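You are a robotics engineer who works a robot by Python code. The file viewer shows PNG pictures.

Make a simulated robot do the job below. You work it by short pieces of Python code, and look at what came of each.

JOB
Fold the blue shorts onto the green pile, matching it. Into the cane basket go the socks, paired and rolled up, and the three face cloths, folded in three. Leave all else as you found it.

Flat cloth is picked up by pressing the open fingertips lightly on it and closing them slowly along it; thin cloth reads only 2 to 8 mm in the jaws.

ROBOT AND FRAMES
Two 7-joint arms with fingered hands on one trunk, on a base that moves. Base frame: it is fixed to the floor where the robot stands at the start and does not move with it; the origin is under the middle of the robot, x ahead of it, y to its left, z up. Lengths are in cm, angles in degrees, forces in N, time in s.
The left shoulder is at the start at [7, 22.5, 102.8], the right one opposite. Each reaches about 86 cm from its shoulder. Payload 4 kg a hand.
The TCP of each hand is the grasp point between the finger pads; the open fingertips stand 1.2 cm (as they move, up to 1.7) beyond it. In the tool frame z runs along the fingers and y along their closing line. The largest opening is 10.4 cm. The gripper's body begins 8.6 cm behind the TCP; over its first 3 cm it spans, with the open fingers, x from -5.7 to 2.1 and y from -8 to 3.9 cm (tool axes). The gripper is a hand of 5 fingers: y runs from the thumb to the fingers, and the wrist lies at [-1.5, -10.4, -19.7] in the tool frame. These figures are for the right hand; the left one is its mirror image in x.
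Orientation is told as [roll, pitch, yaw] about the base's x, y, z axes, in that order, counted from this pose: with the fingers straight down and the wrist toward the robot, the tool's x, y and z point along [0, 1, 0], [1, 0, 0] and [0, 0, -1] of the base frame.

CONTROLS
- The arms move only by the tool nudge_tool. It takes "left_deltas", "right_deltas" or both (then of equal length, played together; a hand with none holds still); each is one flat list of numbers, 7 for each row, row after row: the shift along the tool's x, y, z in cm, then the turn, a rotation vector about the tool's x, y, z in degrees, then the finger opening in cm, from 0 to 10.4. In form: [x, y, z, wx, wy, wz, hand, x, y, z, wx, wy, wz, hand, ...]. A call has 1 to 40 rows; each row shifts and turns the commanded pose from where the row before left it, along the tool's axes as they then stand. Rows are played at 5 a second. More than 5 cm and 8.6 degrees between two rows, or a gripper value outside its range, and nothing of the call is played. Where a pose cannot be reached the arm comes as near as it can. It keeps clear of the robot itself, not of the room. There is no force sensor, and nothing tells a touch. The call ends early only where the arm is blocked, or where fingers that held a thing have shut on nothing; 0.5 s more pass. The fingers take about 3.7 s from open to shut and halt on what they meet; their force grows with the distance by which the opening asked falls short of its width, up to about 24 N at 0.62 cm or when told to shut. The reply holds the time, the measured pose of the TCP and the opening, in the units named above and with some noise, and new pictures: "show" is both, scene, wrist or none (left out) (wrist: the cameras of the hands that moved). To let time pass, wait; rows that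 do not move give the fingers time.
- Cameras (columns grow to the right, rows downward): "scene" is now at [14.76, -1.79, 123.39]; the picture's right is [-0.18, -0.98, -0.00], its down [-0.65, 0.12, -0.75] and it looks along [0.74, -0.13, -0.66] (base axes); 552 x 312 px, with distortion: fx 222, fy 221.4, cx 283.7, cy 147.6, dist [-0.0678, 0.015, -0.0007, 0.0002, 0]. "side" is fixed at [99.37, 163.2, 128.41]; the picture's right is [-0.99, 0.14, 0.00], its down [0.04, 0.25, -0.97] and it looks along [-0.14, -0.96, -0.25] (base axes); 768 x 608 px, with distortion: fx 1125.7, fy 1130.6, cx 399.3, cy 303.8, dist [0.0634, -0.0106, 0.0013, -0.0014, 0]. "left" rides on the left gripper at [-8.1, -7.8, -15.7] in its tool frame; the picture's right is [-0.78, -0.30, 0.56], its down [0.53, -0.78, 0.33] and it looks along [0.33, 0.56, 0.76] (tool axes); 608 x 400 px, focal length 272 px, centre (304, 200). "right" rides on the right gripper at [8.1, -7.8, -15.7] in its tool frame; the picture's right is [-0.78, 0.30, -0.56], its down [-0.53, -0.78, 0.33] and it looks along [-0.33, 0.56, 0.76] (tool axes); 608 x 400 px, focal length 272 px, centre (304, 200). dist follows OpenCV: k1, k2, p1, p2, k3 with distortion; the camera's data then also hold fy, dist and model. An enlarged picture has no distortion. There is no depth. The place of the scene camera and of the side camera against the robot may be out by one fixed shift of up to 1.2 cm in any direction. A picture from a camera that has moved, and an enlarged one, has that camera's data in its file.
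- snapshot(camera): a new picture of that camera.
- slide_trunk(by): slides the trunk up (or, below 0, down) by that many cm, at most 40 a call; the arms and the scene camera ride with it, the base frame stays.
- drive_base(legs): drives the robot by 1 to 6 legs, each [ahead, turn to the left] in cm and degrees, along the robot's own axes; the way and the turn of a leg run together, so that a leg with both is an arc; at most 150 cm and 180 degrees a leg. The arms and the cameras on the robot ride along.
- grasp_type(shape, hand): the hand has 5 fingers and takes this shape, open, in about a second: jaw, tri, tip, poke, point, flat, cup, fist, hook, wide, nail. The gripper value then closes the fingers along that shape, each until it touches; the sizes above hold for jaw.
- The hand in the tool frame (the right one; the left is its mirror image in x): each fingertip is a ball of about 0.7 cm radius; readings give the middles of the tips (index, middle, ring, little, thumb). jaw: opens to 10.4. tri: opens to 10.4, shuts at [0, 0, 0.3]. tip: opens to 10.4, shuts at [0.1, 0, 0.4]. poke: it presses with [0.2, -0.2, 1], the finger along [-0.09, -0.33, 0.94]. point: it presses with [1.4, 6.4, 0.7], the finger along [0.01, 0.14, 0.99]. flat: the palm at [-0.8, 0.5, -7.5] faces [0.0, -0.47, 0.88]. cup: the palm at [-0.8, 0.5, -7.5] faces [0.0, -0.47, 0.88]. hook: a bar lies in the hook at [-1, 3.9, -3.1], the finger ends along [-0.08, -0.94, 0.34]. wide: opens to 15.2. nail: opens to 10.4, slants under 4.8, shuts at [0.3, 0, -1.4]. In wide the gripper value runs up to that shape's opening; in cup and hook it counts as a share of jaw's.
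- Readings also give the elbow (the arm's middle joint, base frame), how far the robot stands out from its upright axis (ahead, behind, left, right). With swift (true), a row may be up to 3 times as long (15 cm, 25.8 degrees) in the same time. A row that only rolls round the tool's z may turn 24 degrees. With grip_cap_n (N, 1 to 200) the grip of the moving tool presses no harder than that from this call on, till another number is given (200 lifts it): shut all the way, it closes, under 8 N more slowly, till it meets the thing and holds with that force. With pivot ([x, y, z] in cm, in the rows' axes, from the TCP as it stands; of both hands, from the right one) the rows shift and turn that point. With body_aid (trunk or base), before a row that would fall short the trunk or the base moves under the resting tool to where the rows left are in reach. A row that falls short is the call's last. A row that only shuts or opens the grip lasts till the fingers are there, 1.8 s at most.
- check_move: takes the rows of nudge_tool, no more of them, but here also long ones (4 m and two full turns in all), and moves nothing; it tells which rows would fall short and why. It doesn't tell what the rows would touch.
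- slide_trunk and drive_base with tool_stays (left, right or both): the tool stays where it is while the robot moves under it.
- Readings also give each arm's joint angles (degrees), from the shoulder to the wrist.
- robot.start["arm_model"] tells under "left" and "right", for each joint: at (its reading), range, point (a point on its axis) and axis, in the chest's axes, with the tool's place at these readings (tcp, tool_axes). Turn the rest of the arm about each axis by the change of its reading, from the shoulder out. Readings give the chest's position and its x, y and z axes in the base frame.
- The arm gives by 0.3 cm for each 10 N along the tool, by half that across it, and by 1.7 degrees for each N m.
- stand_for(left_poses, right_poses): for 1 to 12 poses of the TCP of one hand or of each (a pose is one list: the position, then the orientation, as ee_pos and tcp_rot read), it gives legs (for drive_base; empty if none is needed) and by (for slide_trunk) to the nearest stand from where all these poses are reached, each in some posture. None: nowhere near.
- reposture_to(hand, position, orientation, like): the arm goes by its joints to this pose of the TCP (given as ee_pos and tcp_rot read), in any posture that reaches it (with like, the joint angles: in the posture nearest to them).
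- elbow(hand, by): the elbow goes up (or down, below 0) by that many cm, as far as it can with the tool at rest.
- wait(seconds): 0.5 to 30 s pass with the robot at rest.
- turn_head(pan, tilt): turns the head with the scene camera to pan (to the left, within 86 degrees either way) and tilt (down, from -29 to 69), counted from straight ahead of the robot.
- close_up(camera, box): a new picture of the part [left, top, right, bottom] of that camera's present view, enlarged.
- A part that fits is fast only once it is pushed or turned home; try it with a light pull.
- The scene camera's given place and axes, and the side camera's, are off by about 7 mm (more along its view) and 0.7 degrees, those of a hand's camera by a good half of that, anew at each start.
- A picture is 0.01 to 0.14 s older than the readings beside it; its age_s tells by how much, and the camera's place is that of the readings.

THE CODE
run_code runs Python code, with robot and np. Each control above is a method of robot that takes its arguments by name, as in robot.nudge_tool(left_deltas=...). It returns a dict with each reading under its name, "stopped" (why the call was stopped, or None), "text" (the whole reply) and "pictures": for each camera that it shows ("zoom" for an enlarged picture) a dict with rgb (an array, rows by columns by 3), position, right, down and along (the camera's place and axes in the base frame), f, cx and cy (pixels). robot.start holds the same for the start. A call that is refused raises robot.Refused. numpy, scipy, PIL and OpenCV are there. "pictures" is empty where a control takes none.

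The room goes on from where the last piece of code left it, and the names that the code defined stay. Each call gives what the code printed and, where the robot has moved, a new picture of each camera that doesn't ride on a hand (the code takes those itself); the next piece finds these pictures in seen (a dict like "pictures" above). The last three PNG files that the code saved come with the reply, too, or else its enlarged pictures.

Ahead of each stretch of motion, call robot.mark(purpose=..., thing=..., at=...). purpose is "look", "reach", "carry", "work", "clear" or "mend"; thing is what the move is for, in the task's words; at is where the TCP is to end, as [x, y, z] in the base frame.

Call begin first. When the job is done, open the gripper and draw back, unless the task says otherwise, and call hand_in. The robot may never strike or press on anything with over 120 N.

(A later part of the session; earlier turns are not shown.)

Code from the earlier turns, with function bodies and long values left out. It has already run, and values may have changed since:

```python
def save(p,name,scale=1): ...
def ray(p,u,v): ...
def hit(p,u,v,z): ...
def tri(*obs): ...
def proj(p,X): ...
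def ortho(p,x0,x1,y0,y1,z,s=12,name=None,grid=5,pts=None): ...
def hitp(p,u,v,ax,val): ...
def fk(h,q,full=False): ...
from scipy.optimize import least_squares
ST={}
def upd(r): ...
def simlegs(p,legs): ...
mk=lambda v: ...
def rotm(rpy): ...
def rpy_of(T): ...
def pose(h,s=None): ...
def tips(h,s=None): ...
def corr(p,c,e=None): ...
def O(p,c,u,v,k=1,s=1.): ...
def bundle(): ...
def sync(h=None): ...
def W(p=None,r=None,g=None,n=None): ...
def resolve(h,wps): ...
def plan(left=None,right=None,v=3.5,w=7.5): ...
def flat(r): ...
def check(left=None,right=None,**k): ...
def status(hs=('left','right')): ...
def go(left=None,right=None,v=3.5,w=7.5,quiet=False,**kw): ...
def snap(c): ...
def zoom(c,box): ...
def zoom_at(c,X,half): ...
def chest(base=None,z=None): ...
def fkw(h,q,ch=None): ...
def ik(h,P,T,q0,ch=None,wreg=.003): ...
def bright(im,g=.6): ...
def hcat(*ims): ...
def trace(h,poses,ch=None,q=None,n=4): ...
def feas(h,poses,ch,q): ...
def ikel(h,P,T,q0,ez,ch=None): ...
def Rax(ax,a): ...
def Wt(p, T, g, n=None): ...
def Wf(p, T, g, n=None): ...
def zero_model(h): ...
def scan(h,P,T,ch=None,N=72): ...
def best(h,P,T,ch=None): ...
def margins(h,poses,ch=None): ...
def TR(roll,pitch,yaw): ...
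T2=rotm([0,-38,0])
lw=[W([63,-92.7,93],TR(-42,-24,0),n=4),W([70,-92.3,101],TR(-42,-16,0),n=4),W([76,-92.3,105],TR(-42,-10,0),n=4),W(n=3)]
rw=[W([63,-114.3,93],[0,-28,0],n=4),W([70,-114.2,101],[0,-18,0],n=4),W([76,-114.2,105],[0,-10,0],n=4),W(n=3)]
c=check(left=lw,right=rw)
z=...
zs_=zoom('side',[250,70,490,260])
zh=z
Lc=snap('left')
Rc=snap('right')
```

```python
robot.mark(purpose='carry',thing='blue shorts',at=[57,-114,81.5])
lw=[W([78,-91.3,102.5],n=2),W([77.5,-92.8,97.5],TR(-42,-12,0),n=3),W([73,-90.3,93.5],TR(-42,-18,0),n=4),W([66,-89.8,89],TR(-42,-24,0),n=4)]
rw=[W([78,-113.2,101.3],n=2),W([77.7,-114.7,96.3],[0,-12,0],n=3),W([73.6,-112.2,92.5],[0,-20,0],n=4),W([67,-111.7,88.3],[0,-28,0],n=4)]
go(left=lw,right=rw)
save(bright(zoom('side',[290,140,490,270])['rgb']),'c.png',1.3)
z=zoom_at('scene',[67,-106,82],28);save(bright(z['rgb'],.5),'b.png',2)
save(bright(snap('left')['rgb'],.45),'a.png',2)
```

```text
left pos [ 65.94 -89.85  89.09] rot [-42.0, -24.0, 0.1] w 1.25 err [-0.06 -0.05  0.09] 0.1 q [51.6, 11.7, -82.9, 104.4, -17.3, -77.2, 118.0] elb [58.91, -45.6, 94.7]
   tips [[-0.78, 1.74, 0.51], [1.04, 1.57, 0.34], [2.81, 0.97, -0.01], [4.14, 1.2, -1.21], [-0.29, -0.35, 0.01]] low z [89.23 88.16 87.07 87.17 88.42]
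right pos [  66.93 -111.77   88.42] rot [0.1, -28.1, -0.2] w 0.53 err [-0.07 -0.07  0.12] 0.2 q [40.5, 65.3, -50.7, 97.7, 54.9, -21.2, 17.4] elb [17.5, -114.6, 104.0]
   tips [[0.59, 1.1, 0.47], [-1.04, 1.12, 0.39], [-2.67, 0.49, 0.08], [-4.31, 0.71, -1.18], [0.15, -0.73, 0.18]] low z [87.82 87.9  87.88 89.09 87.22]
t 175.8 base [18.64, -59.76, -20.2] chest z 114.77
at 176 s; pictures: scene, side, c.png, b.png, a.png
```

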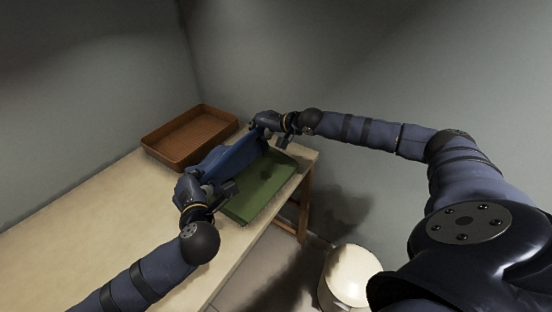

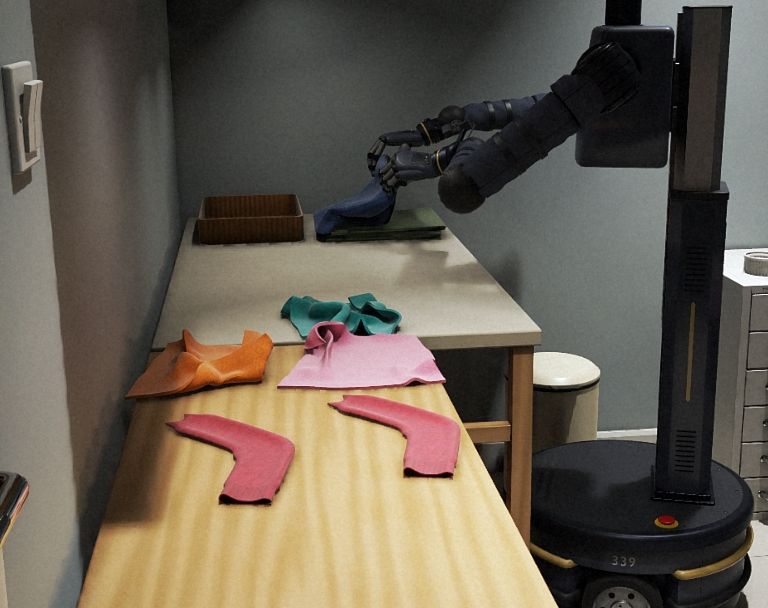

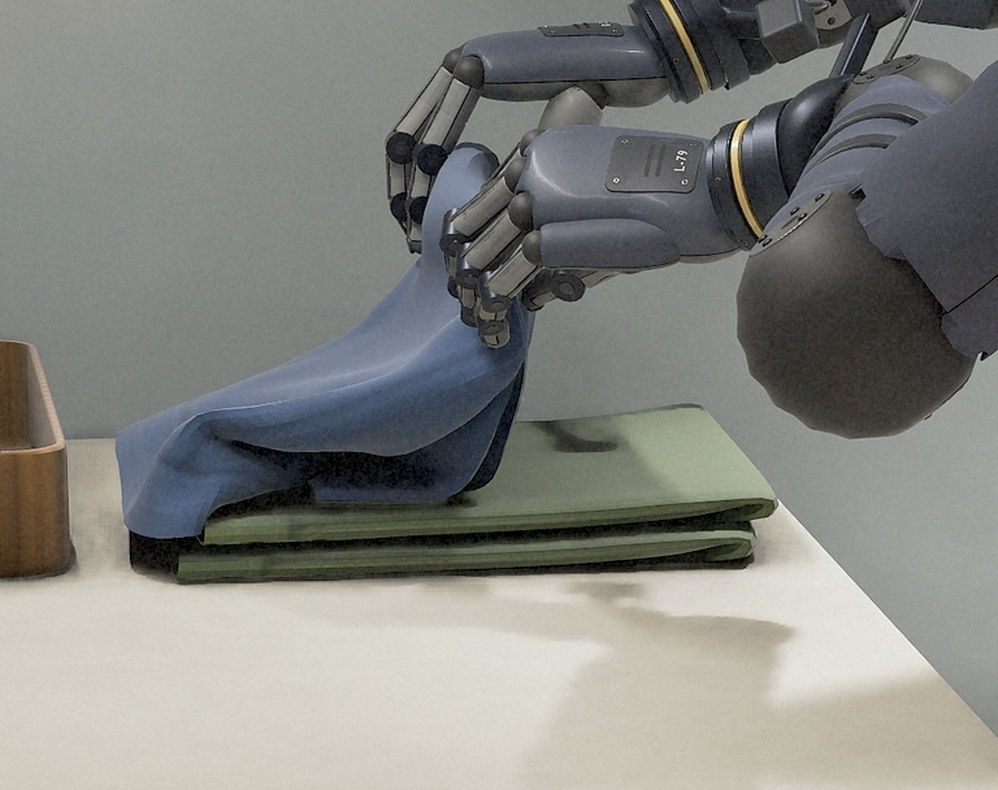

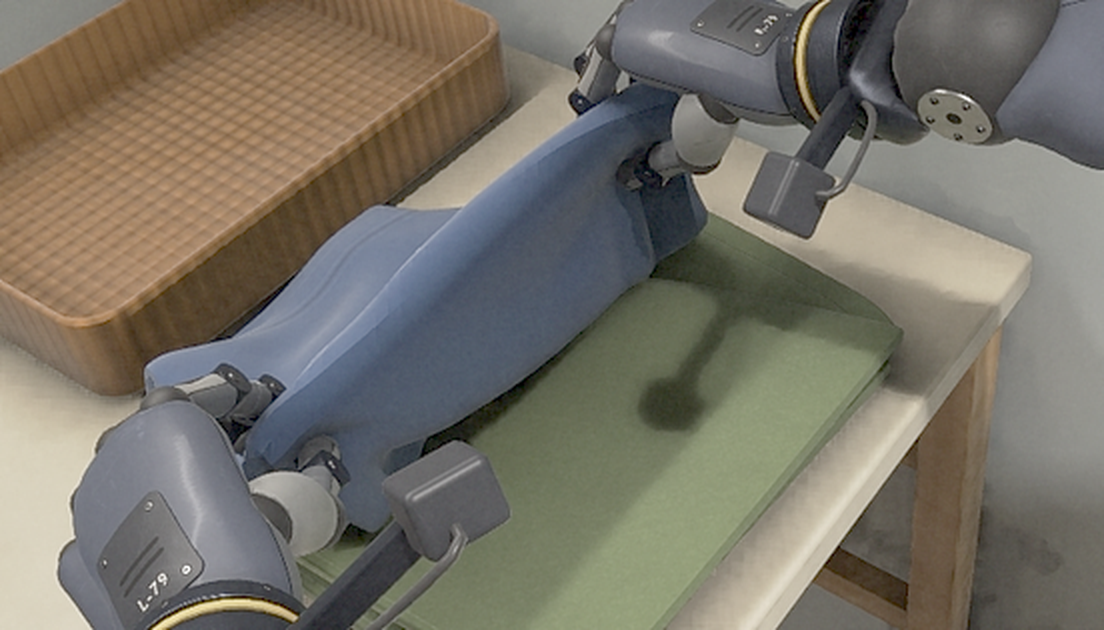

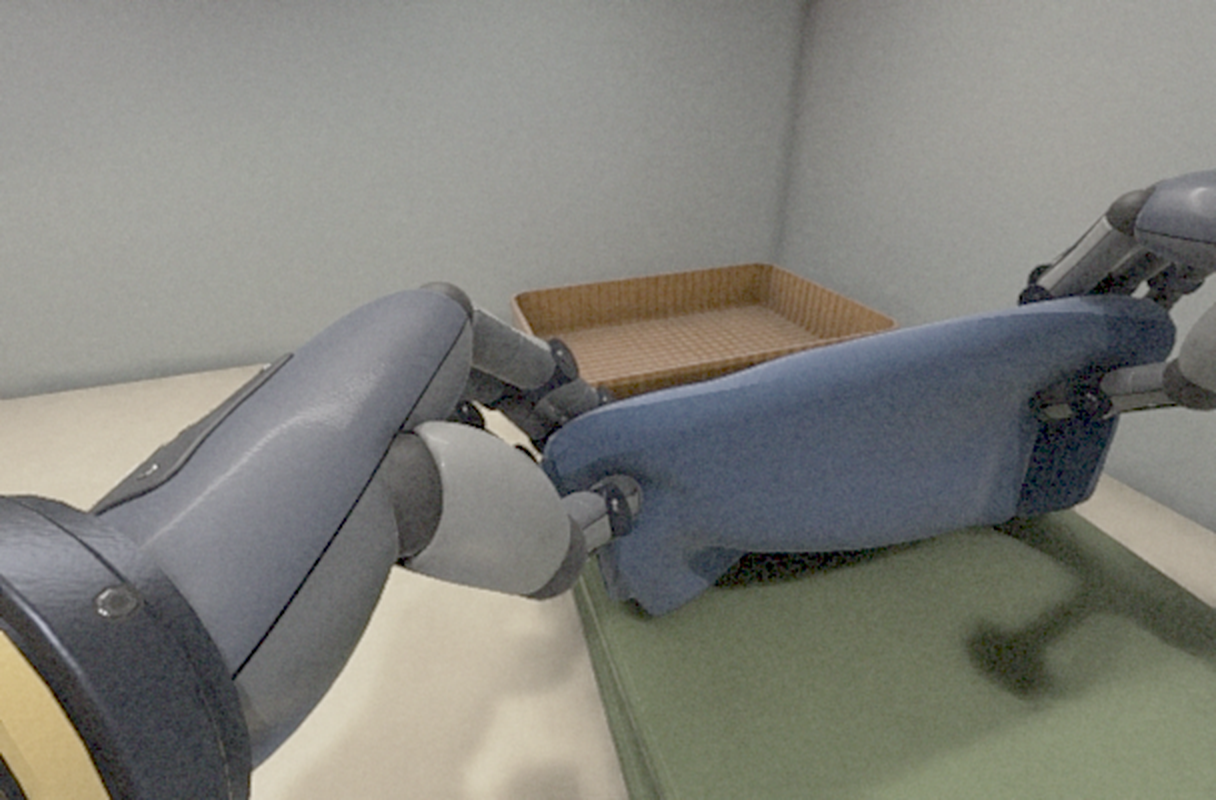

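```python
lw=[W([60.5,-91,85],TR(-40,-30,0),n=4),W([57.3,-92.2,82.8],TR(-38,-34,0),n=4)]
rw=[W([61.5,-112.9,84.5],[0,-34,0],n=4),W([58.2,-114.1,82.2],[0,-40,0],n=4)]
c=check(left=lw,right=rw)
go(left=lw,right=rw)
save(bright(zoom('side',[290,160,490,270])['rgb']),'c.png',1.3)
z=zoom_at('scene',[67,-106,82],28);save(bright(z['rgb'],.5),'b.png',2)
save(bright(ortho(z,48,90,-125,-84,80,s=16)),'a.png')
```

```text
8 rows: every row is in reach
left fingertips at the last pose, as now bent (base frame): [[58.6, -93.1, 83.9], [59.1, -91.5, 83.0], [59.1, -89.9, 82.0], [59.2, -88.1, 82.2], [56.9, -92.4, 82.8]]
right fingertips at the last pose, as now bent (base frame): [[59.4, -113.5, 82.6], [59.3, -115.2, 82.6], [58.6, -116.8, 82.5], [57.9, -118.4, 83.6], [57.7, -113.9, 81.7]]
left pos [ 57.3  -92.21  82.85] rot [-38.1, -33.9, 0.1] w 1.25 err [ 0.   -0.01  0.05] 0.1 q [43.6, 0.1, -95.5, 95.2, -35.9, -87.7, 121.1] elb [53.6, -50.8, 90.7]
   tips [[-0.78, 1.74, 0.51], [1.04, 1.57, 0.34], [2.79, 1.12, -0.05], [4.14, 1.2, -1.21], [-0.29, -0.35, 0.01]] low z [83.19 82.27 81.38 81.49 82.1 ]
right pos [  58.15 -114.08   82.26] rot [-0.1, -40.0, 0.2] w 0.49 err [-0.05  0.02  0.06] 0.2 q [-1.0, 68.0, -23.3, 98.4, 36.9, 6.6, 25.4] elb [8.5, -112.4, 101.6]
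   tips [[0.62, 1.3, 0.54], [-1.04, 1.12, 0.39], [-2.75, 0.49, 0.14], [-4.31, 0.71, -1.18], [0.16, -0.67, 0.06]] low z [81.98 81.98 81.77 82.93 81.08]
t 178.1 base [18.64, -59.76, -20.2] chest z 114.7
at 179 s; pictures: scene, side, c.png, b.png, a.png
```

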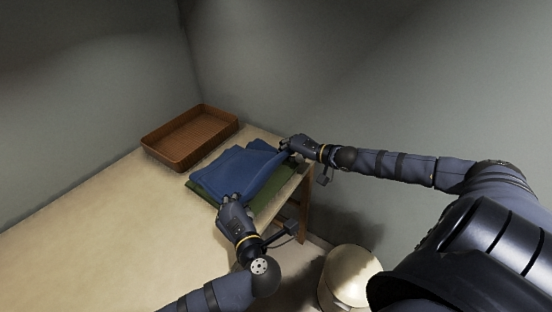

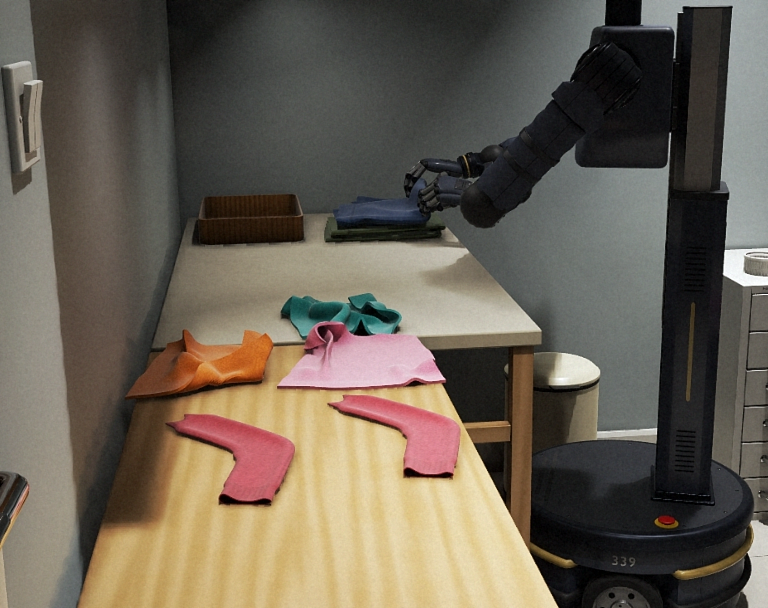

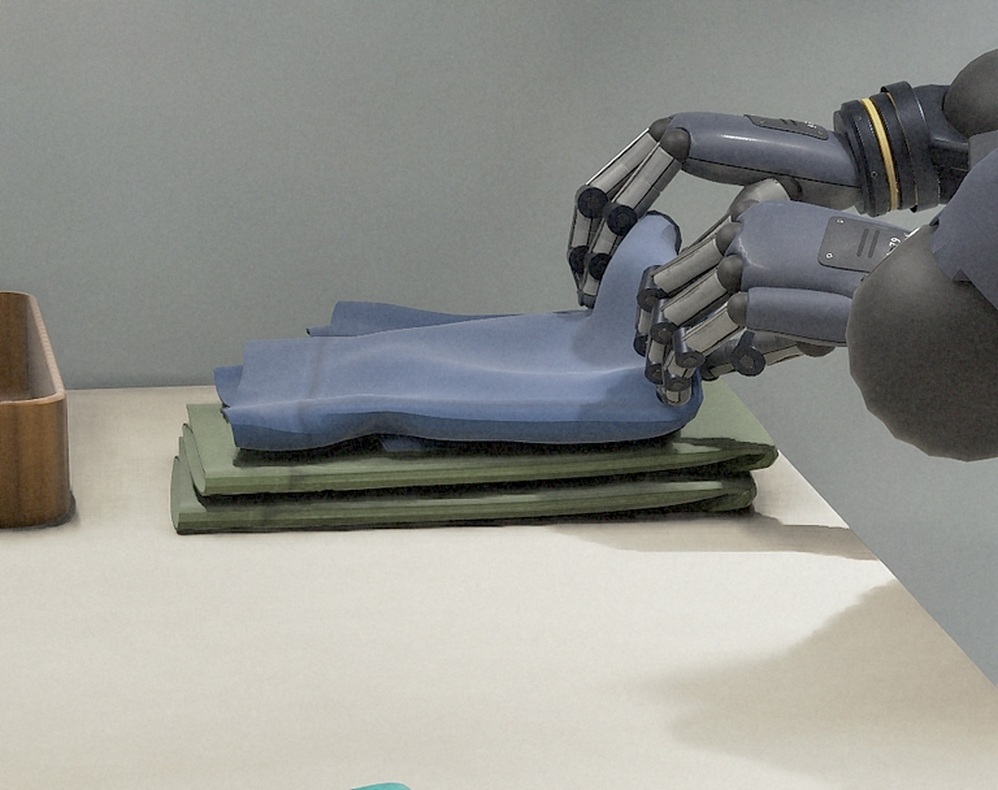

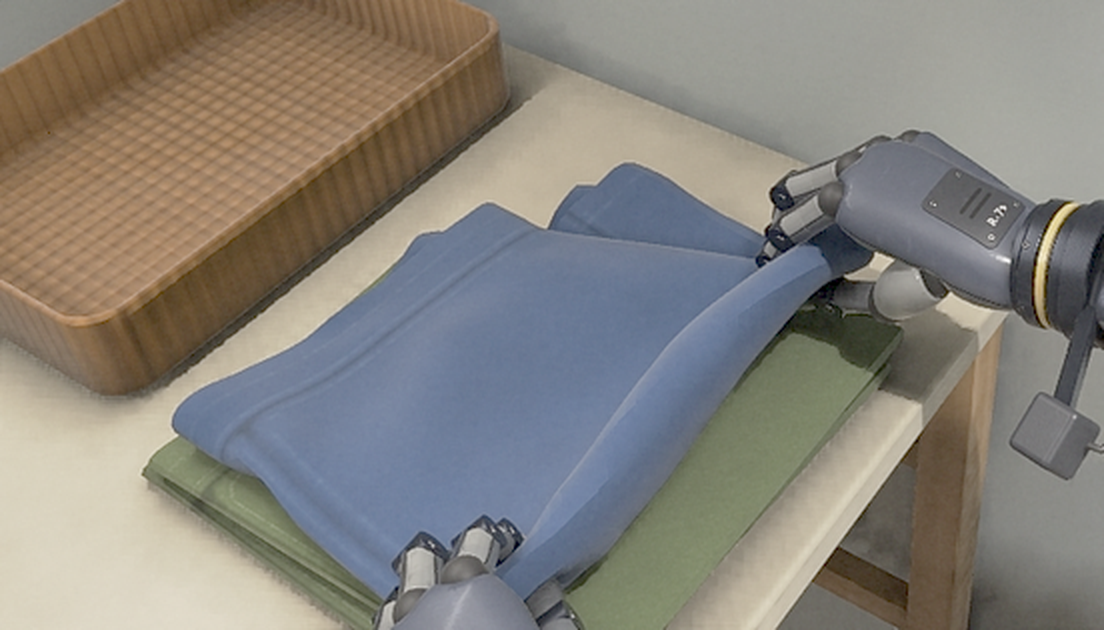

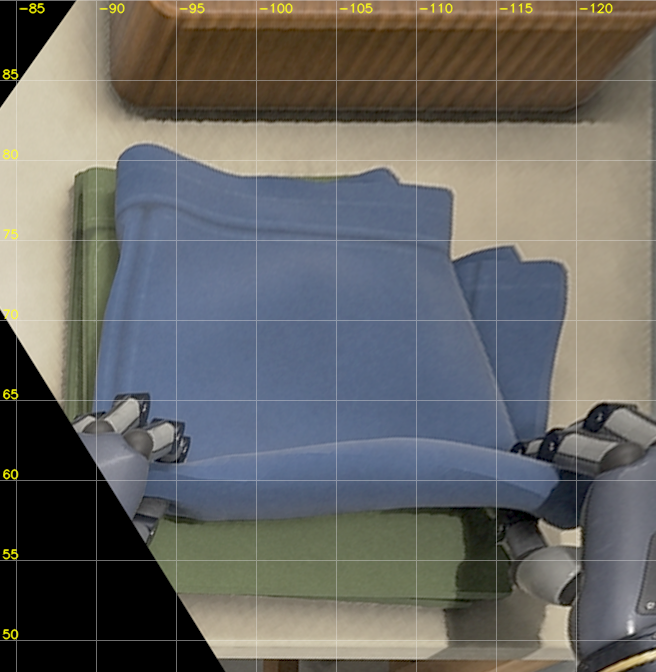

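```python
robot.mark(purpose='clear',thing='blue shorts',at=[49,-114,86])
Tl=TR(-38,-34,0);Tr=rotm([0,-40,0])
lw=[Wt([55,-92.3,82.2],Tl,3,n=5),Wt([51,-92.3,81.2],Tl,3,n=4),Wt([48,-91.5,83.5],Tl,3.5,n=3)]
rw=[Wt([55.8,-114,81.5],Tr,3,n=5),Wt([51.5,-114,80.9],Tr,3,n=4),Wt([48.5,-114,83.5],Tr,3.5,n=3)]
c=check(left=lw,right=rw)
go(left=lw,right=rw)
save(bright(zoom('side',[300,170,480,260])['rgb']),'c.png',1.3)
z=zoom_at('scene',[67,-104,82],28);save(bright(z['rgb'],.5),'b.png',2)
save(bright(ortho(z,48,90,-125,-84,80,s=16)),'a.png')
```

```text
12 rows: every row is in reach
left fingertips at the last pose, as now bent (base frame): [[51.2, -92.2, 86.2], [51.7, -90.6, 85.3], [51.7, -89.0, 84.3], [51.8, -87.2, 84.5], [49.5, -91.5, 85.1]]
right fingertips at the last pose, as now bent (base frame): [[51.5, -113.4, 85.8], [51.3, -115.1, 85.8], [50.6, -116.8, 85.6], [49.9, -118.3, 86.7], [49.8, -113.8, 84.9]]
left pos [ 49.89 -91.23  85.18] rot [-38.1, -33.8, 0.0] w 3.17 err [-0.05  0.09  0.09] 0.2 q [30.6, -3.6, -91.5, 101.8, -47.9, -91.8, 109.1] elb [47.3, -50.7, 86.5]
   tips [[-0.56, 2.35, 0.47], [1.09, 2.54, 0.42], [2.78, 2.58, 0.04], [4.21, 2.68, -1.26], [-0.02, -2.6, 0.33]] low z [85.77 85.06 84.46 84.64 82.83]
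right pos [  50.13 -113.94   85.42] rot [0.0, -39.9, 0.1] w 3.56 err [-0.09  0.06  0.08] 0.1 q [-45.5, 72.6, 16.3, 109.7, 41.2, 11.3, 23.8] elb [1.6, -111.2, 106.9]
   tips [[0.6, 2.44, 0.43], [-1.12, 2.51, 0.36], [-2.84, 2.56, 0.0], [-4.26, 2.54, -1.25], [-0.09, -2.53, 0.25]] low z [85.96 86.05 86.36 87.31 82.91]
t 182.2 base [18.64, -59.76, -20.2] chest z 114.76
at 182 s; pictures: scene, side, c.png, b.png, a.png
```

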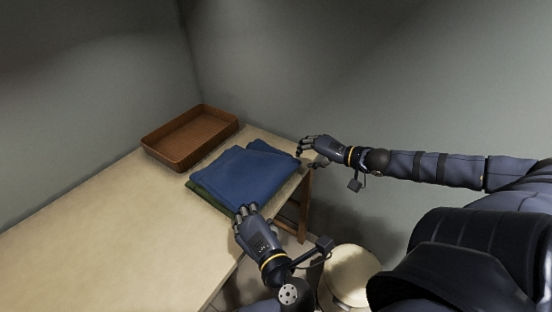

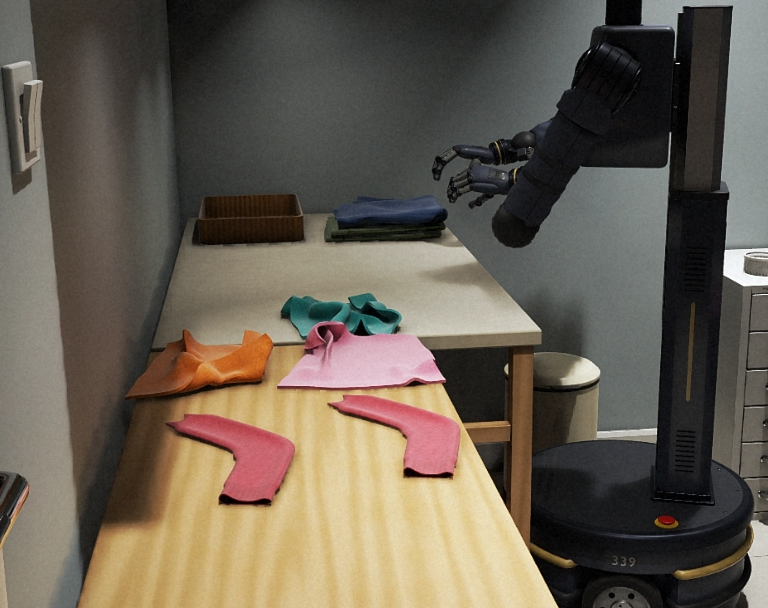

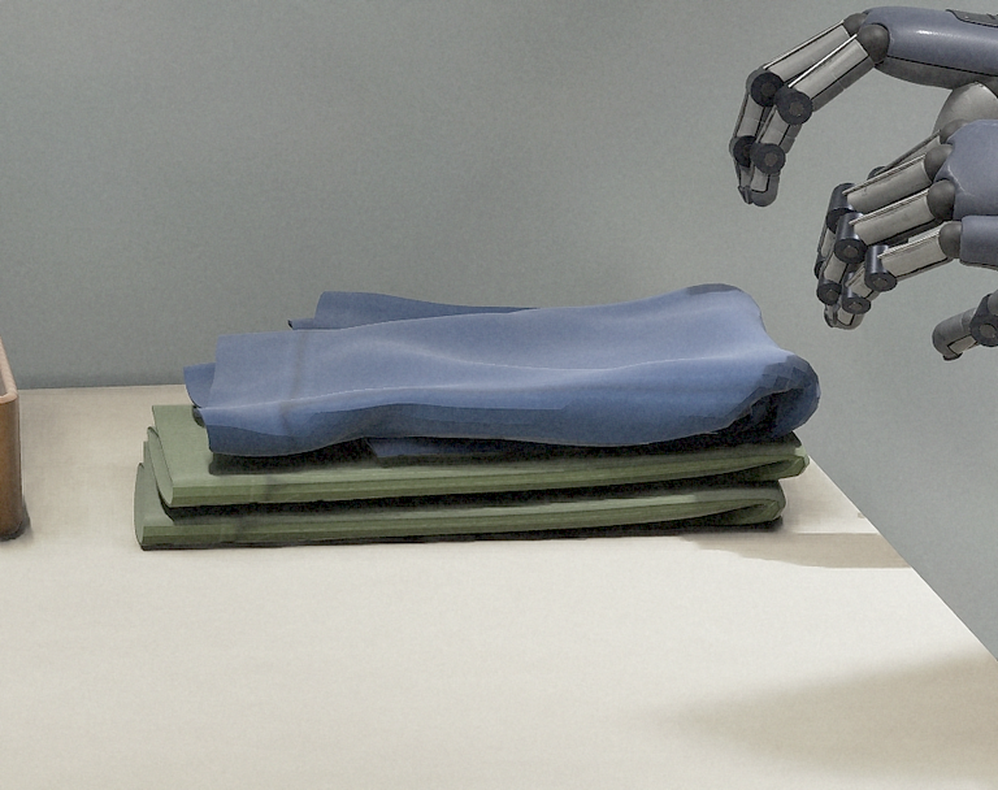

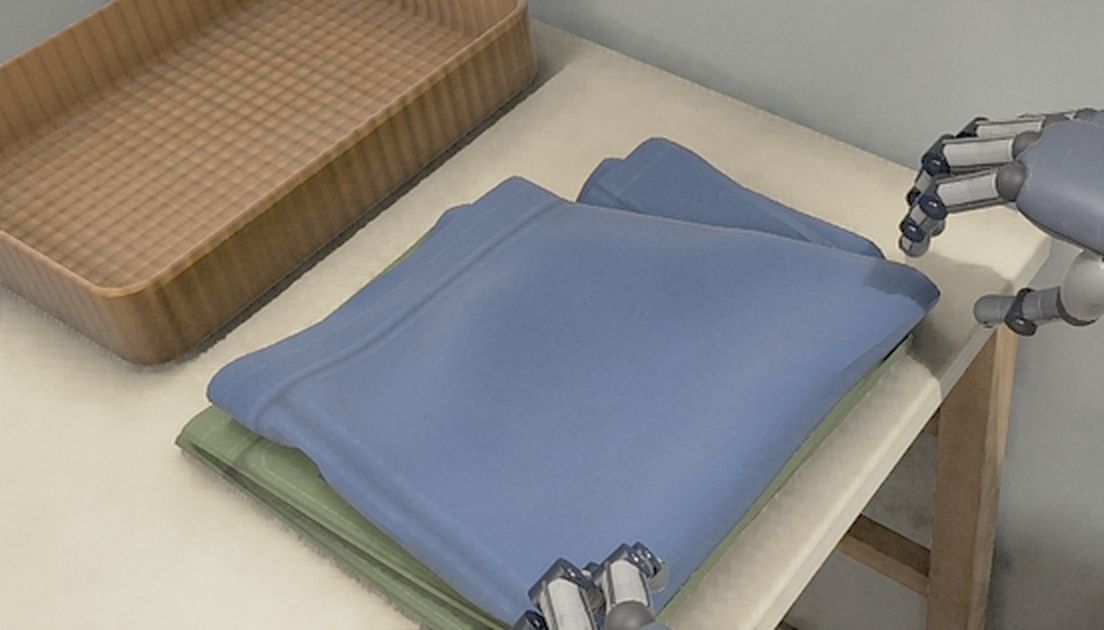

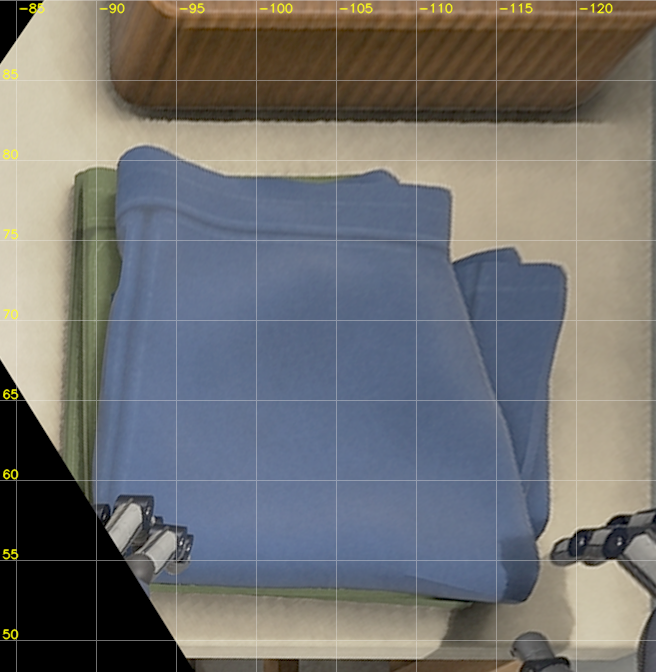

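```python
def loc(p,yaw=None):
    x,y,h=ST['robot x, y, heading'];v=Rax('z',h)@np.array([p[0],p[1],0]);return [x+v[0],y+v[1],p[2]]
hd=ST['robot x, y, heading'][2]
robot.mark(purpose='reach',thing='socks',at=[80,44,90])
lw=[W([52,-84,93],TR(-25,-25,-15),4),W(loc([42,13,94]),[0,-10,-55+hd])]
rw=[W([51,-108,93],[0,-30,5],4),W(loc([45,-17,94]),[0,-10,55+hd])]
c=check(left=lw,right=rw)
p0=np.array(ST['robot x, y, heading']);goal=np.array([37,31,0.])
mk=lambda v:[[0,v[0]],[v[1],0],[np.radians(abs(v[2]))*17,v[2]]]
sol=least_squares(lambda v:simlegs(p0,mk(v))-goal,[108,70,-88]);legs=np.round(mk(sol.x),1).tolist();print(legs,simlegs(p0,legs[:2]))
if 'short' not in c['text']:
    go(left=lw,right=rw)
    r=upd(robot.drive_base(legs=legs));sync();status()
    r=upd(robot.turn_head(pan=0,tilt=45))
    S3=snap('scene');save(bright(ortho(S3,65,122,-40,60,76,s=10),.8),'a.png')
```

```text
12 rows: every row is in reach
left fingertips at the last pose, as now bent (base frame): [[62.5, -64.5, 94.1], [64.2, -64.2, 94.1], [65.8, -63.7, 94.5], [67.2, -63.3, 95.7], [61.8, -59.6, 93.3]]
right fingertips at the last pose, as now bent (base frame): [[56.7, -89.4, 94.1], [57.7, -90.7, 94.1], [58.6, -92.2, 94.5], [59.3, -93.5, 95.7], [53.0, -92.7, 93.3]]
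[[0.0, 109.1], [74.1, 0.0], [26.4, -88.9]] [20.06253048 14.32634427 88.9       ]
left pos [ 62.44 -62.07  94.11] rot [0.1, -10.1, -75.2] w 3.73 err [-0.11 -0.01  0.11] 0.1 q [59.5, 66.8, -62.6, 134.7, 71.9, -50.9, 12.2] elb [55.6, -17.9, 108.0]
   tips [[-0.63, 2.73, 0.42], [1.02, 2.7, 0.42], [2.77, 2.68, -0.01], [4.17, 2.94, -1.17], [0.03, -2.81, 0.26]] low z [93.47 93.47 93.89 95.08 92.66]
right pos [ 54.88 -91.33  94.04] rot [-0.2, -10.1, 34.7] w 3.99 err [-0.12 -0.08  0.04] 0.3 q [-48.7, 117.6, 35.0, 127.5, 93.2, -18.8, 1.4] elb [20.1, -114.9, 124.2]
   tips [[0.52, 2.58, 0.3], [-1.08, 2.74, 0.47], [-2.83, 2.79, -0.02], [-4.37, 3.03, -1.29], [-0.05, -2.8, 0.25]] low z [93.5  93.36 93.86 95.16 92.6 ]
t 185.9 base [18.63, -59.76, -20.2] chest z 114.65
left pos [73.28 45.59 94.06] rot [0.1, -10.1, -52.7] w 3.73 err [0. 0. 0.] 0.0 q [59.4, 66.6, -62.6, 134.7, 71.8, -51.1, 12.4] elb [50.1, 83.8, 108.0]
   tips [[-0.63, 2.73, 0.42], [1.02, 2.7, 0.42], [2.77, 2.68, -0.01], [4.17, 2.94, -1.17], [0.03, -2.81, 0.26]] low z [93.42 93.42 93.84 95.03 92.61]
right pos [77.4  15.74 94.09] rot [0.0, -10.1, 57.0] w 3.99 err [0. 0. 0.] 0.0 q [-48.6, 117.6, 34.9, 127.5, 93.5, -18.8, 1.2] elb [54.2, -19.4, 124.2]
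   tips [[0.52, 2.58, 0.3], [-1.08, 2.74, 0.47], [-2.83, 2.79, -0.02], [-4.37, 3.03, -1.29], [-0.05, -2.8, 0.25]] low z [93.55 93.41 93.9  95.19 92.65]
t 198.4 base [32.22, 30.83, 2.3] chest z 114.65
at 200 s; pictures: scene, side, a.png
```

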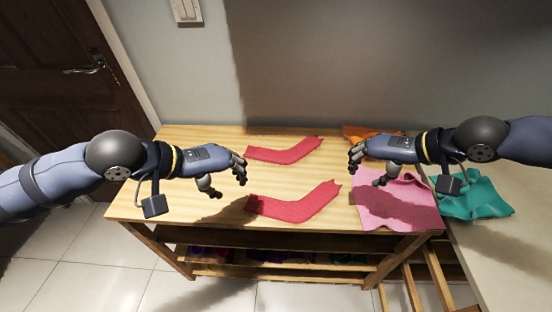

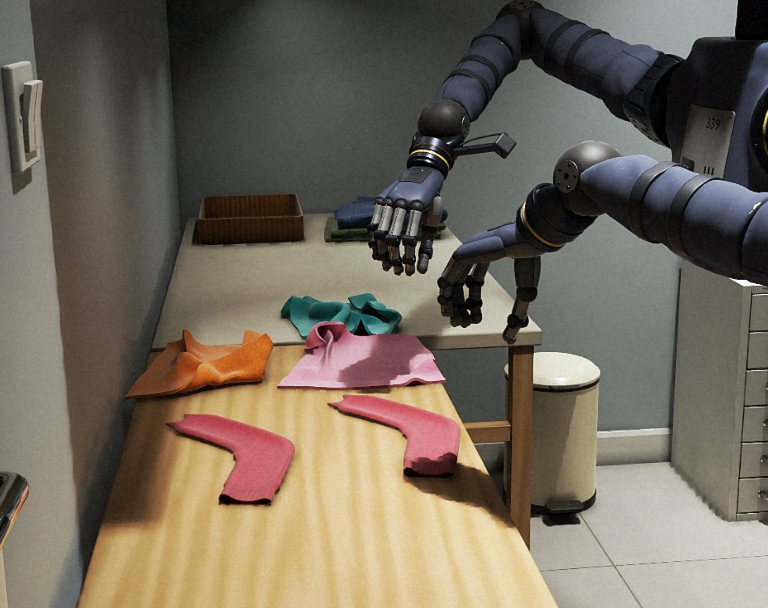

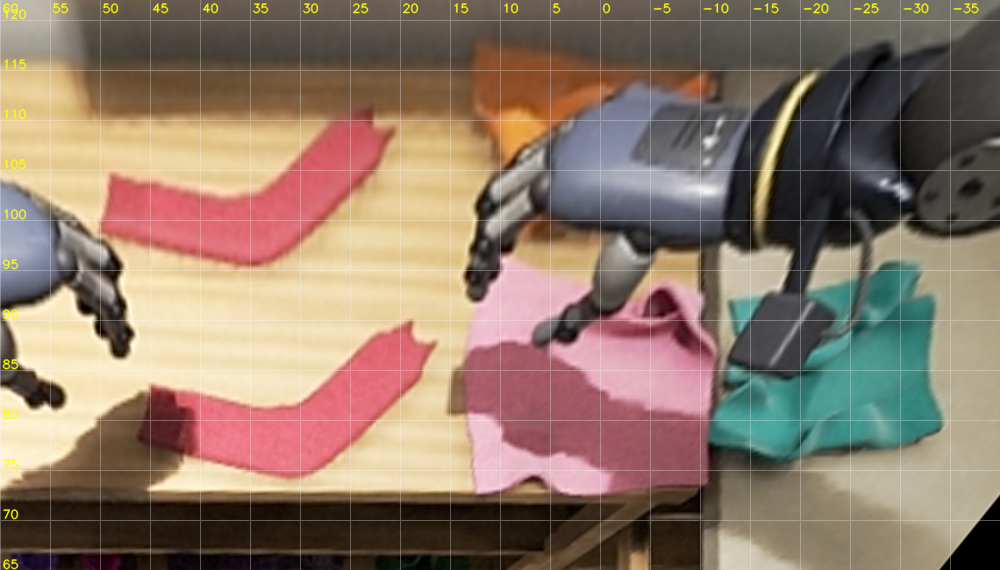

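```python
zh=zoom('scene',[220,125,370,235]);save(zh,'a.png',2)
zs_=zoom('side',[155,375,475,520]);save(zs_,'b.png',1.5)
Lc=snap('left');Rc=snap('right');save(hcat(Lc['rgb'],Rc['rgb']),'c.png',1.3)
```

```text
at 200 s; pictures: a.png, b.png, c.png
```

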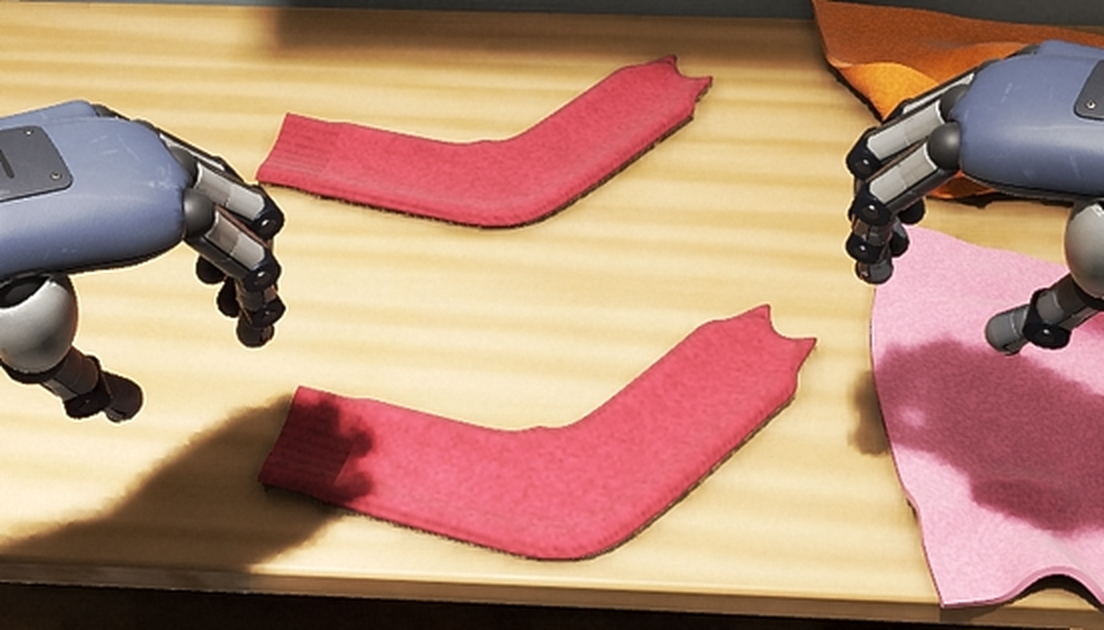

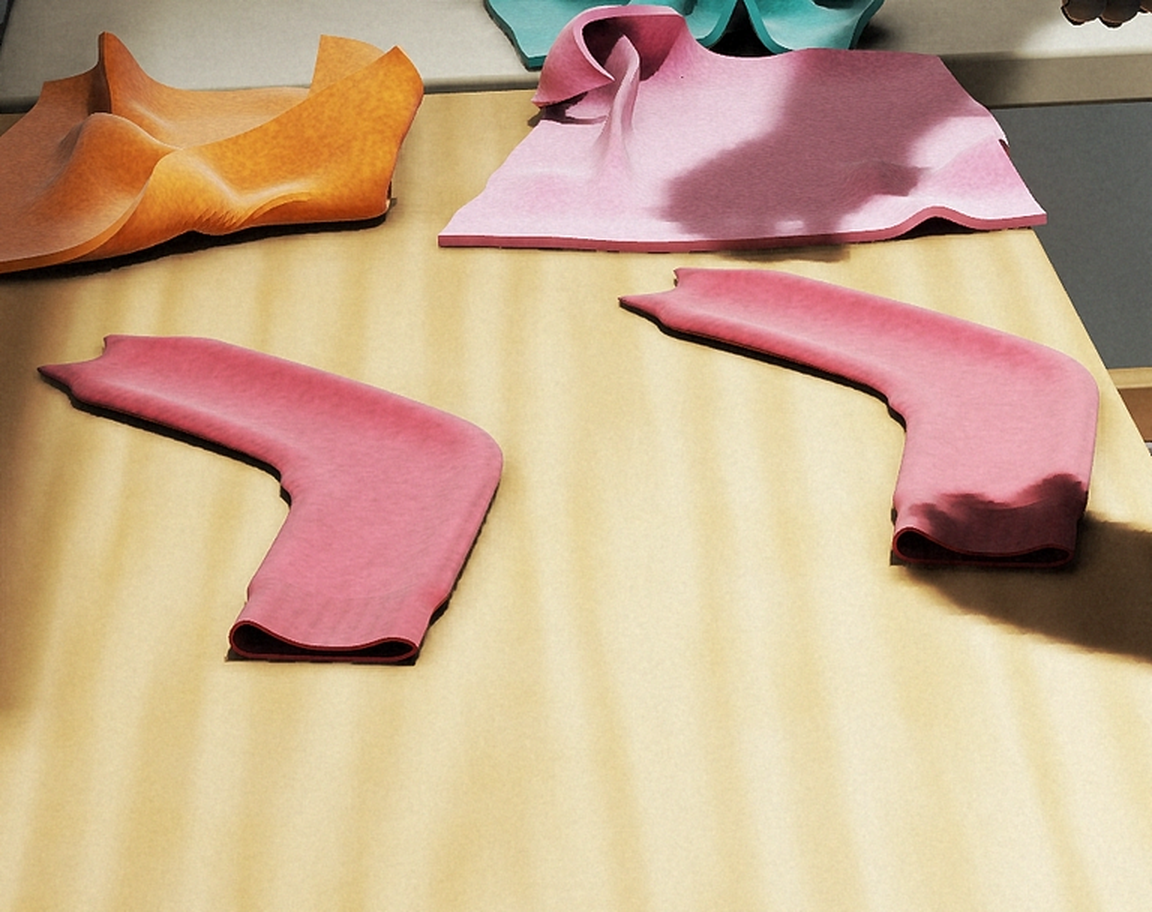

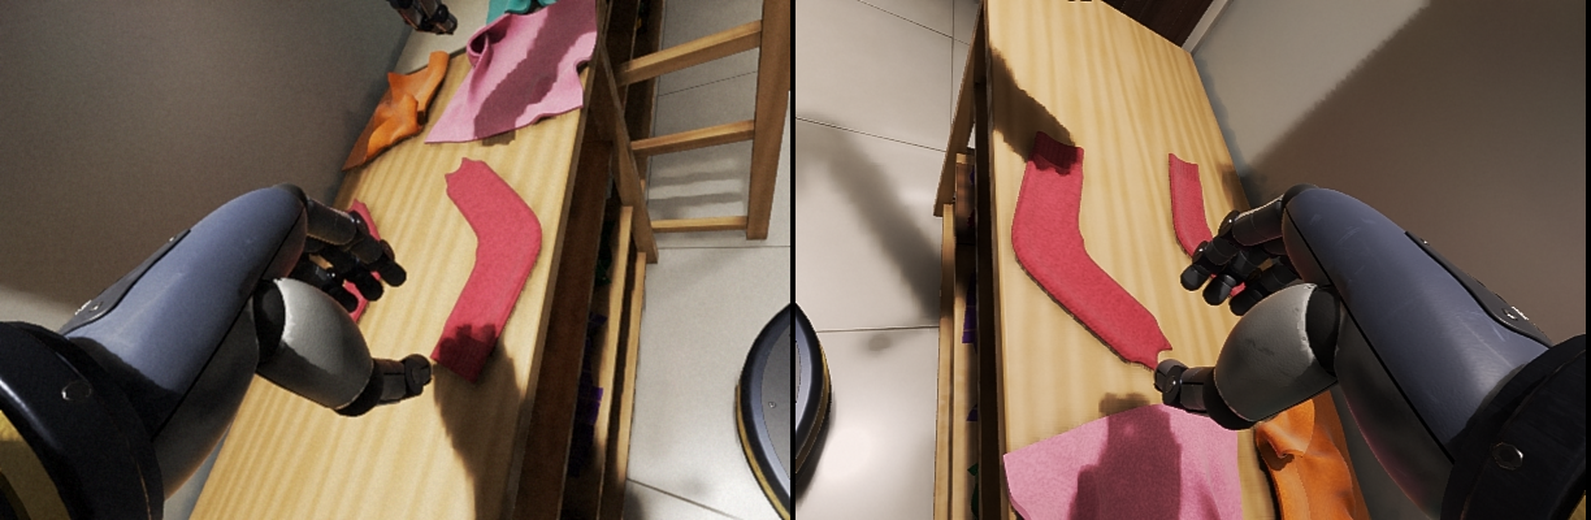

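```python
k=1.3
F2={'toeN1':[(zh,766/2,305/2),(zs_,619/1.5,299/1.5),(Lc,447/k,174/k),(Rc,1171/k-612,349/k)],
'toeN2':[(zh,816/2,338/2),(zs_,675/1.5,270/1.5),(Lc,465/k,158/k)],
'toeF1':[(zh,674/2,55/2),(zs_,38/1.5,369/1.5)],
'toeF2':[(zh,712/2,76/2),(zs_,104/1.5,337/1.5)],
'cuffN_far':[(zh,299/2,386/2),(zs_,895/1.5,538/1.5),(Rc,1084/k-612,148/k),(Lc,432/k,358/k)],
'cuffN_near':[(zh,259/2,482/2),(zs_,1075/1.5,554/1.5),(Rc,1038/k-612,131/k),(Lc,476/k,380/k)],
'cuffF_far':[(zh,287/2,114/2),(zs_,233/1.5,630/1.5),(Rc,1198/k-612,165/k)],
'cuffF_near':[(zh,257/2,180/2),(zs_,417/1.5,650/1.5),(Rc,1169/k-612,153/k)],
'pinkFL':[(zs_,439/1.5,236/1.5),(Lc,425/k,143/k)],'pinkNL':[(zs_,1046/1.5,215/1.5),(Lc,582/k,106/k),(zh,942/2,606/2),(Rc,1003/k-612,454/k)]}
for n,o in F2.items(): print(n,tri(*o))
save(hcat(*[ortho(p,68,115,12,55,76.2,s=11) for p in(zh,Lc,Rc)]),'a.png')
```

```text
toeN1 (array([89.89, 18.69, 75.78]), [0.1, 0.08, 0.22, 0.08])
toeN2 (array([87.57, 16.22, 75.85]), [0.13, 0.08, 0.2])
toeF1 (array([111.28,  22.76,  75.77]), [0.04, 0.04])
toeF2 (array([109.02,  20.33,  75.97]), [0.02, 0.02])
cuffN_far (array([82.99, 44.68, 76.7 ]), [0.01, 0.23, 0.33, 0.31])
cuffN_near (array([77.54, 45.81, 76.34]), [0.16, 0.27, 0.27, 0.4])
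cuffF_far (array([103.83,  48.75,  76.66]), [0.1, 0.07, 0.13])
cuffF_near (array([98.37, 49.89, 76.16]), [0.13, 0.09, 0.16])
pinkFL (array([96.41, 10.96, 75.91]), [0.12, 0.12])
pinkNL (array([72.54, 12.53, 76.11]), [0.02, 0.12, 0.12, 0.04])
at 200 s; pictures: a.png
```

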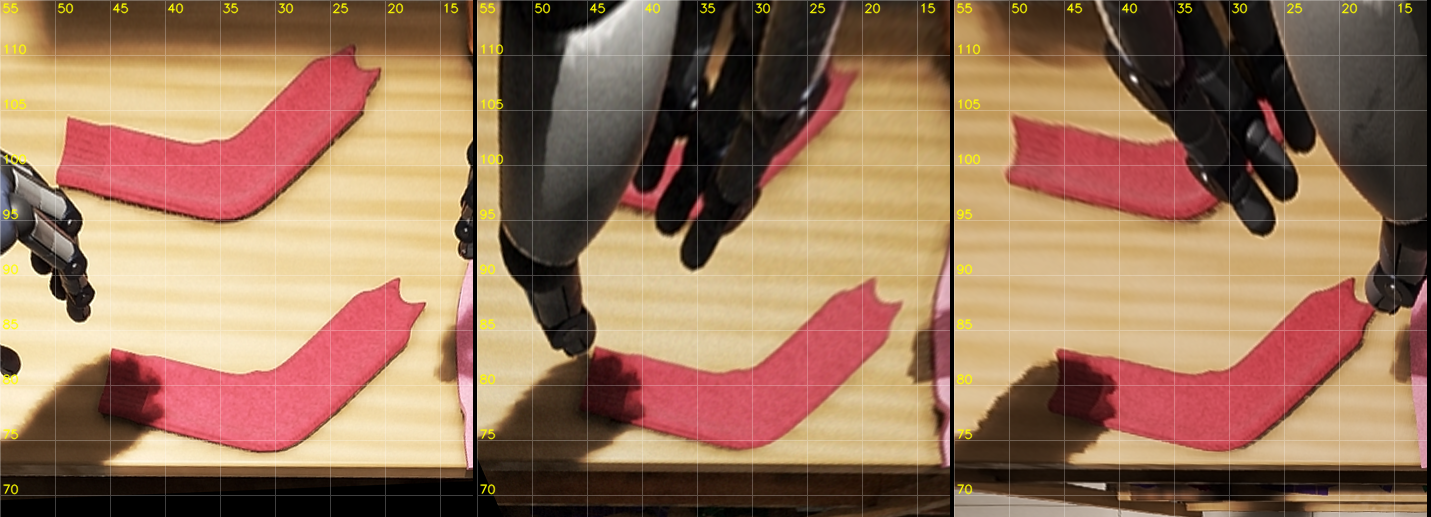

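```python
d1=np.array([-.2,-.98,0]);d2=np.array([.72,-.69,0]);OFF=np.array([21.0,4.07,0])
cuff=np.array([80.27,45.25,0]);toe=np.array([88.2,18.3,0]);Z=lambda z:np.array([0,0,z])
LPo=[(cuff+3.2*d1+Z(77),[0,0,-101]),(cuff+4.7*d1+OFF+Z(78),[0,0,-101]),(toe+OFF+Z(78),[0,15,-44]),([99,33,80],[0,-30,-70]),([102,52,80],[0,-30,-101])]
RPo=[(toe-3.4*d2+Z(77),[0,0,-44]),(toe-5*d2+OFF+Z(78),[0,0,-44]),([101,48,78],[0,0,60])]
for a in (5,8,11):
    for z in (108,114.7):
        ch=chest(simlegs(ST['robot x, y, heading'],[[a,0]]),z);print(a,z,margins('left',LPo,ch),margins('right',RPo,ch))
ch=chest(simlegs(ST['robot x, y, heading'],[[8,0]]))
print(best('right',*RPo[0],ch),best('right',*RPo[1],ch))
```

```text
5 108 [44, 32, -99, 49, -99] [27, 30, 18]
5 114.7 [50, 21, -99, 46, -99] [27, 27, 14]
8 108 [38, 38, -99, 54, -99] [25, 32, 23]
8 114.7 [43, 39, -99, 49, -99] [25, 32, 20]
11 108 [32, 42, 3, 56, 17] [23, 33, 26]
11 114.7 [37, 44, -99, 52, -99] [24, 34, 24]
(24, array([  84.,   23., -118.,  106.,   50.,  -91.,  141.]), array([ 79.,  -1., 111.])) (32, array([ 72.,   9., -92.,  56.,  40., -82., 102.]), array([ 80.,   7., 105.]))
at 200 s; pictures: none, as the robot has not moved
```

```python
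r=upd(robot.drive_base(legs=[[9,0]]));sync();status()
pl=cuff+3.25*d1;pr=toe-3.45*d2+.25*np.array([.69,.72,0])
lw=[W(pl+Z(87)+[0,2,0],[0,-5,-85],3),W(pl+Z(80),[0,0,-101])]
rw=[W(pr+Z(89),[0,-5,0],3),W(pr+Z(80),[0,0,-44])]
c=check(left=lw,right=rw)
c=check(left=lw+[W(pl+Z(77)),W(pl+OFF+Z(83)),W(pl+OFF+Z(78))],right=rw+[W(pr+Z(77)),W(pr+OFF+Z(83)),W(pr+OFF+Z(78))])
```

```text
left pos [82.32 45.74 94.09] rot [0.1, -10.1, -52.9] w 3.73 err [0. 0. 0.] 0.0 q [59.4, 66.6, -62.6, 134.7, 71.8, -51.1, 12.4] elb [59.3, 84.0, 108.0]
   tips [[-0.63, 2.73, 0.42], [1.02, 2.7, 0.42], [2.77, 2.68, -0.01], [4.17, 2.94, -1.17], [0.03, -2.81, 0.26]] low z [93.45 93.45 93.87 95.06 92.64]
right pos [86.38 15.89 94.13] rot [-0.1, -10.1, 56.9] w 3.99 err [0. 0. 0.] 0.0 q [-48.6, 117.6, 34.9, 127.5, 93.5, -18.8, 1.2] elb [63.2, -19.2, 124.2]
   tips [[0.52, 2.58, 0.3], [-1.08, 2.74, 0.47], [-2.83, 2.79, -0.02], [-4.37, 3.03, -1.29], [-0.05, -2.8, 0.25]] low z [93.59 93.45 93.94 95.24 92.69]
t 201.6 base [41.19, 31.28, 1.7] chest z 114.66
14 rows: right hand would fall short: row 9, 10, 11, 12, 13, 14 (row 9: joint 1, 2 at its end (1 is at the shoulder); short by 1.6 cm and 8.0 degrees; another posture of the arm reaches the last pose; with body_aid the robot looks for a place from which the rows are in reach)
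left fingertips at the last pose, as now bent (base frame): [[78.6, 39.6, 79.6], [80.2, 39.2, 79.6], [81.9, 38.9, 80.0], [83.2, 38.4, 81.2], [80.2, 44.8, 79.7]]
right fingertips at the last pose, as now bent (base frame): [[88.3, 19.5, 79.5], [87.1, 18.2, 79.5], [86.0, 16.9, 79.9], [85.1, 15.7, 81.1], [84.0, 22.8, 79.6]]
24 rows: right hand would fall short: row 9, 10, 11, 12, 13, 14, 15, 16, 17, 18, 19, 20, 21, 22, 23, 24 (row 9: joint 1, 2 at its end (1 is at the shoulder); short by 1.6 cm and 8.0 degrees; another posture of the arm reaches the last pose; with body_aid the robot looks for a place from which the rows are in reach)
left fingertips at the last pose, as now bent (base frame): [[99.5, 43.6, 77.6], [101.2, 43.3, 77.6], [102.9, 42.9, 78.0], [104.2, 42.5, 79.2], [101.2, 48.9, 77.7]]
right fingertips at the last pose, as now bent (base frame): [[109.2, 23.6, 77.5], [108.1, 22.3, 77.5], [107.0, 21.0, 77.9], [106.1, 19.8, 79.1], [104.9, 26.9, 77.6]]
at 202 s; pictures: scene, side
```

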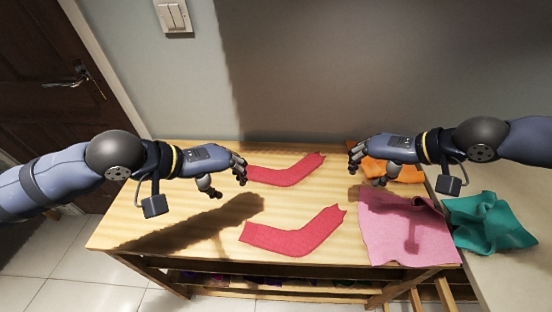

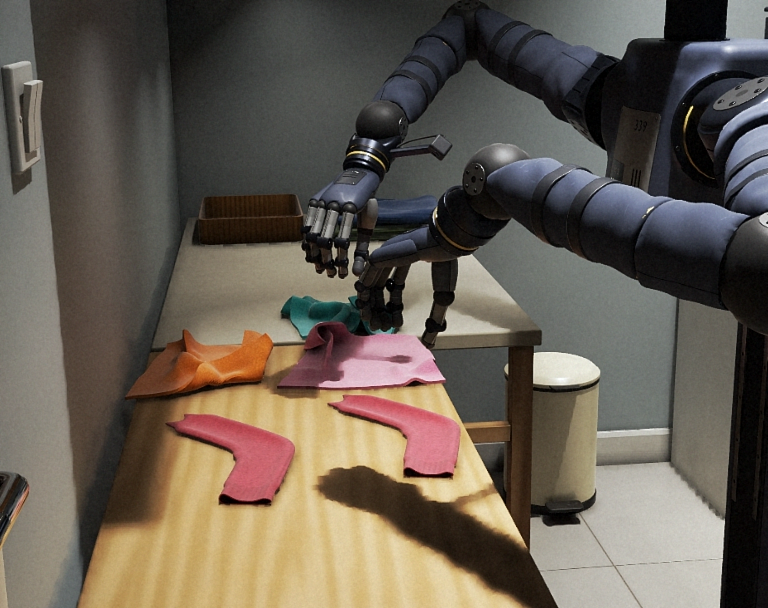

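```python
qr=np.array(ST['right_joint angles'])
tgt=pr+Z(93)
q,e=ikel('right',tgt,[0,0,-25],np.array([80,30,-80,110,45,-90,100.]),110)
path=[fkw('right',qr+(q-qr)*t)[0] for t in np.linspace(0,1,11)]
print(q.round(0),e,np.round(path,0).tolist())
```

```text
[  81.   35.  -85.  130.   51. -112.  114.] 0.011070213701789261 [[86.0, 16.0, 94.0], [86.0, 9.0, 94.0], [85.0, 4.0, 92.0], [83.0, 3.0, 90.0], [82.0, 4.0, 89.0], [82.0, 7.0, 87.0], [82.0, 11.0, 87.0], [82.0, 15.0, 87.0], [83.0, 18.0, 88.0], [84.0, 20.0, 90.0], [86.0, 21.0, 93.0]]
at 202 s; pictures: none, as the robot has not moved
```

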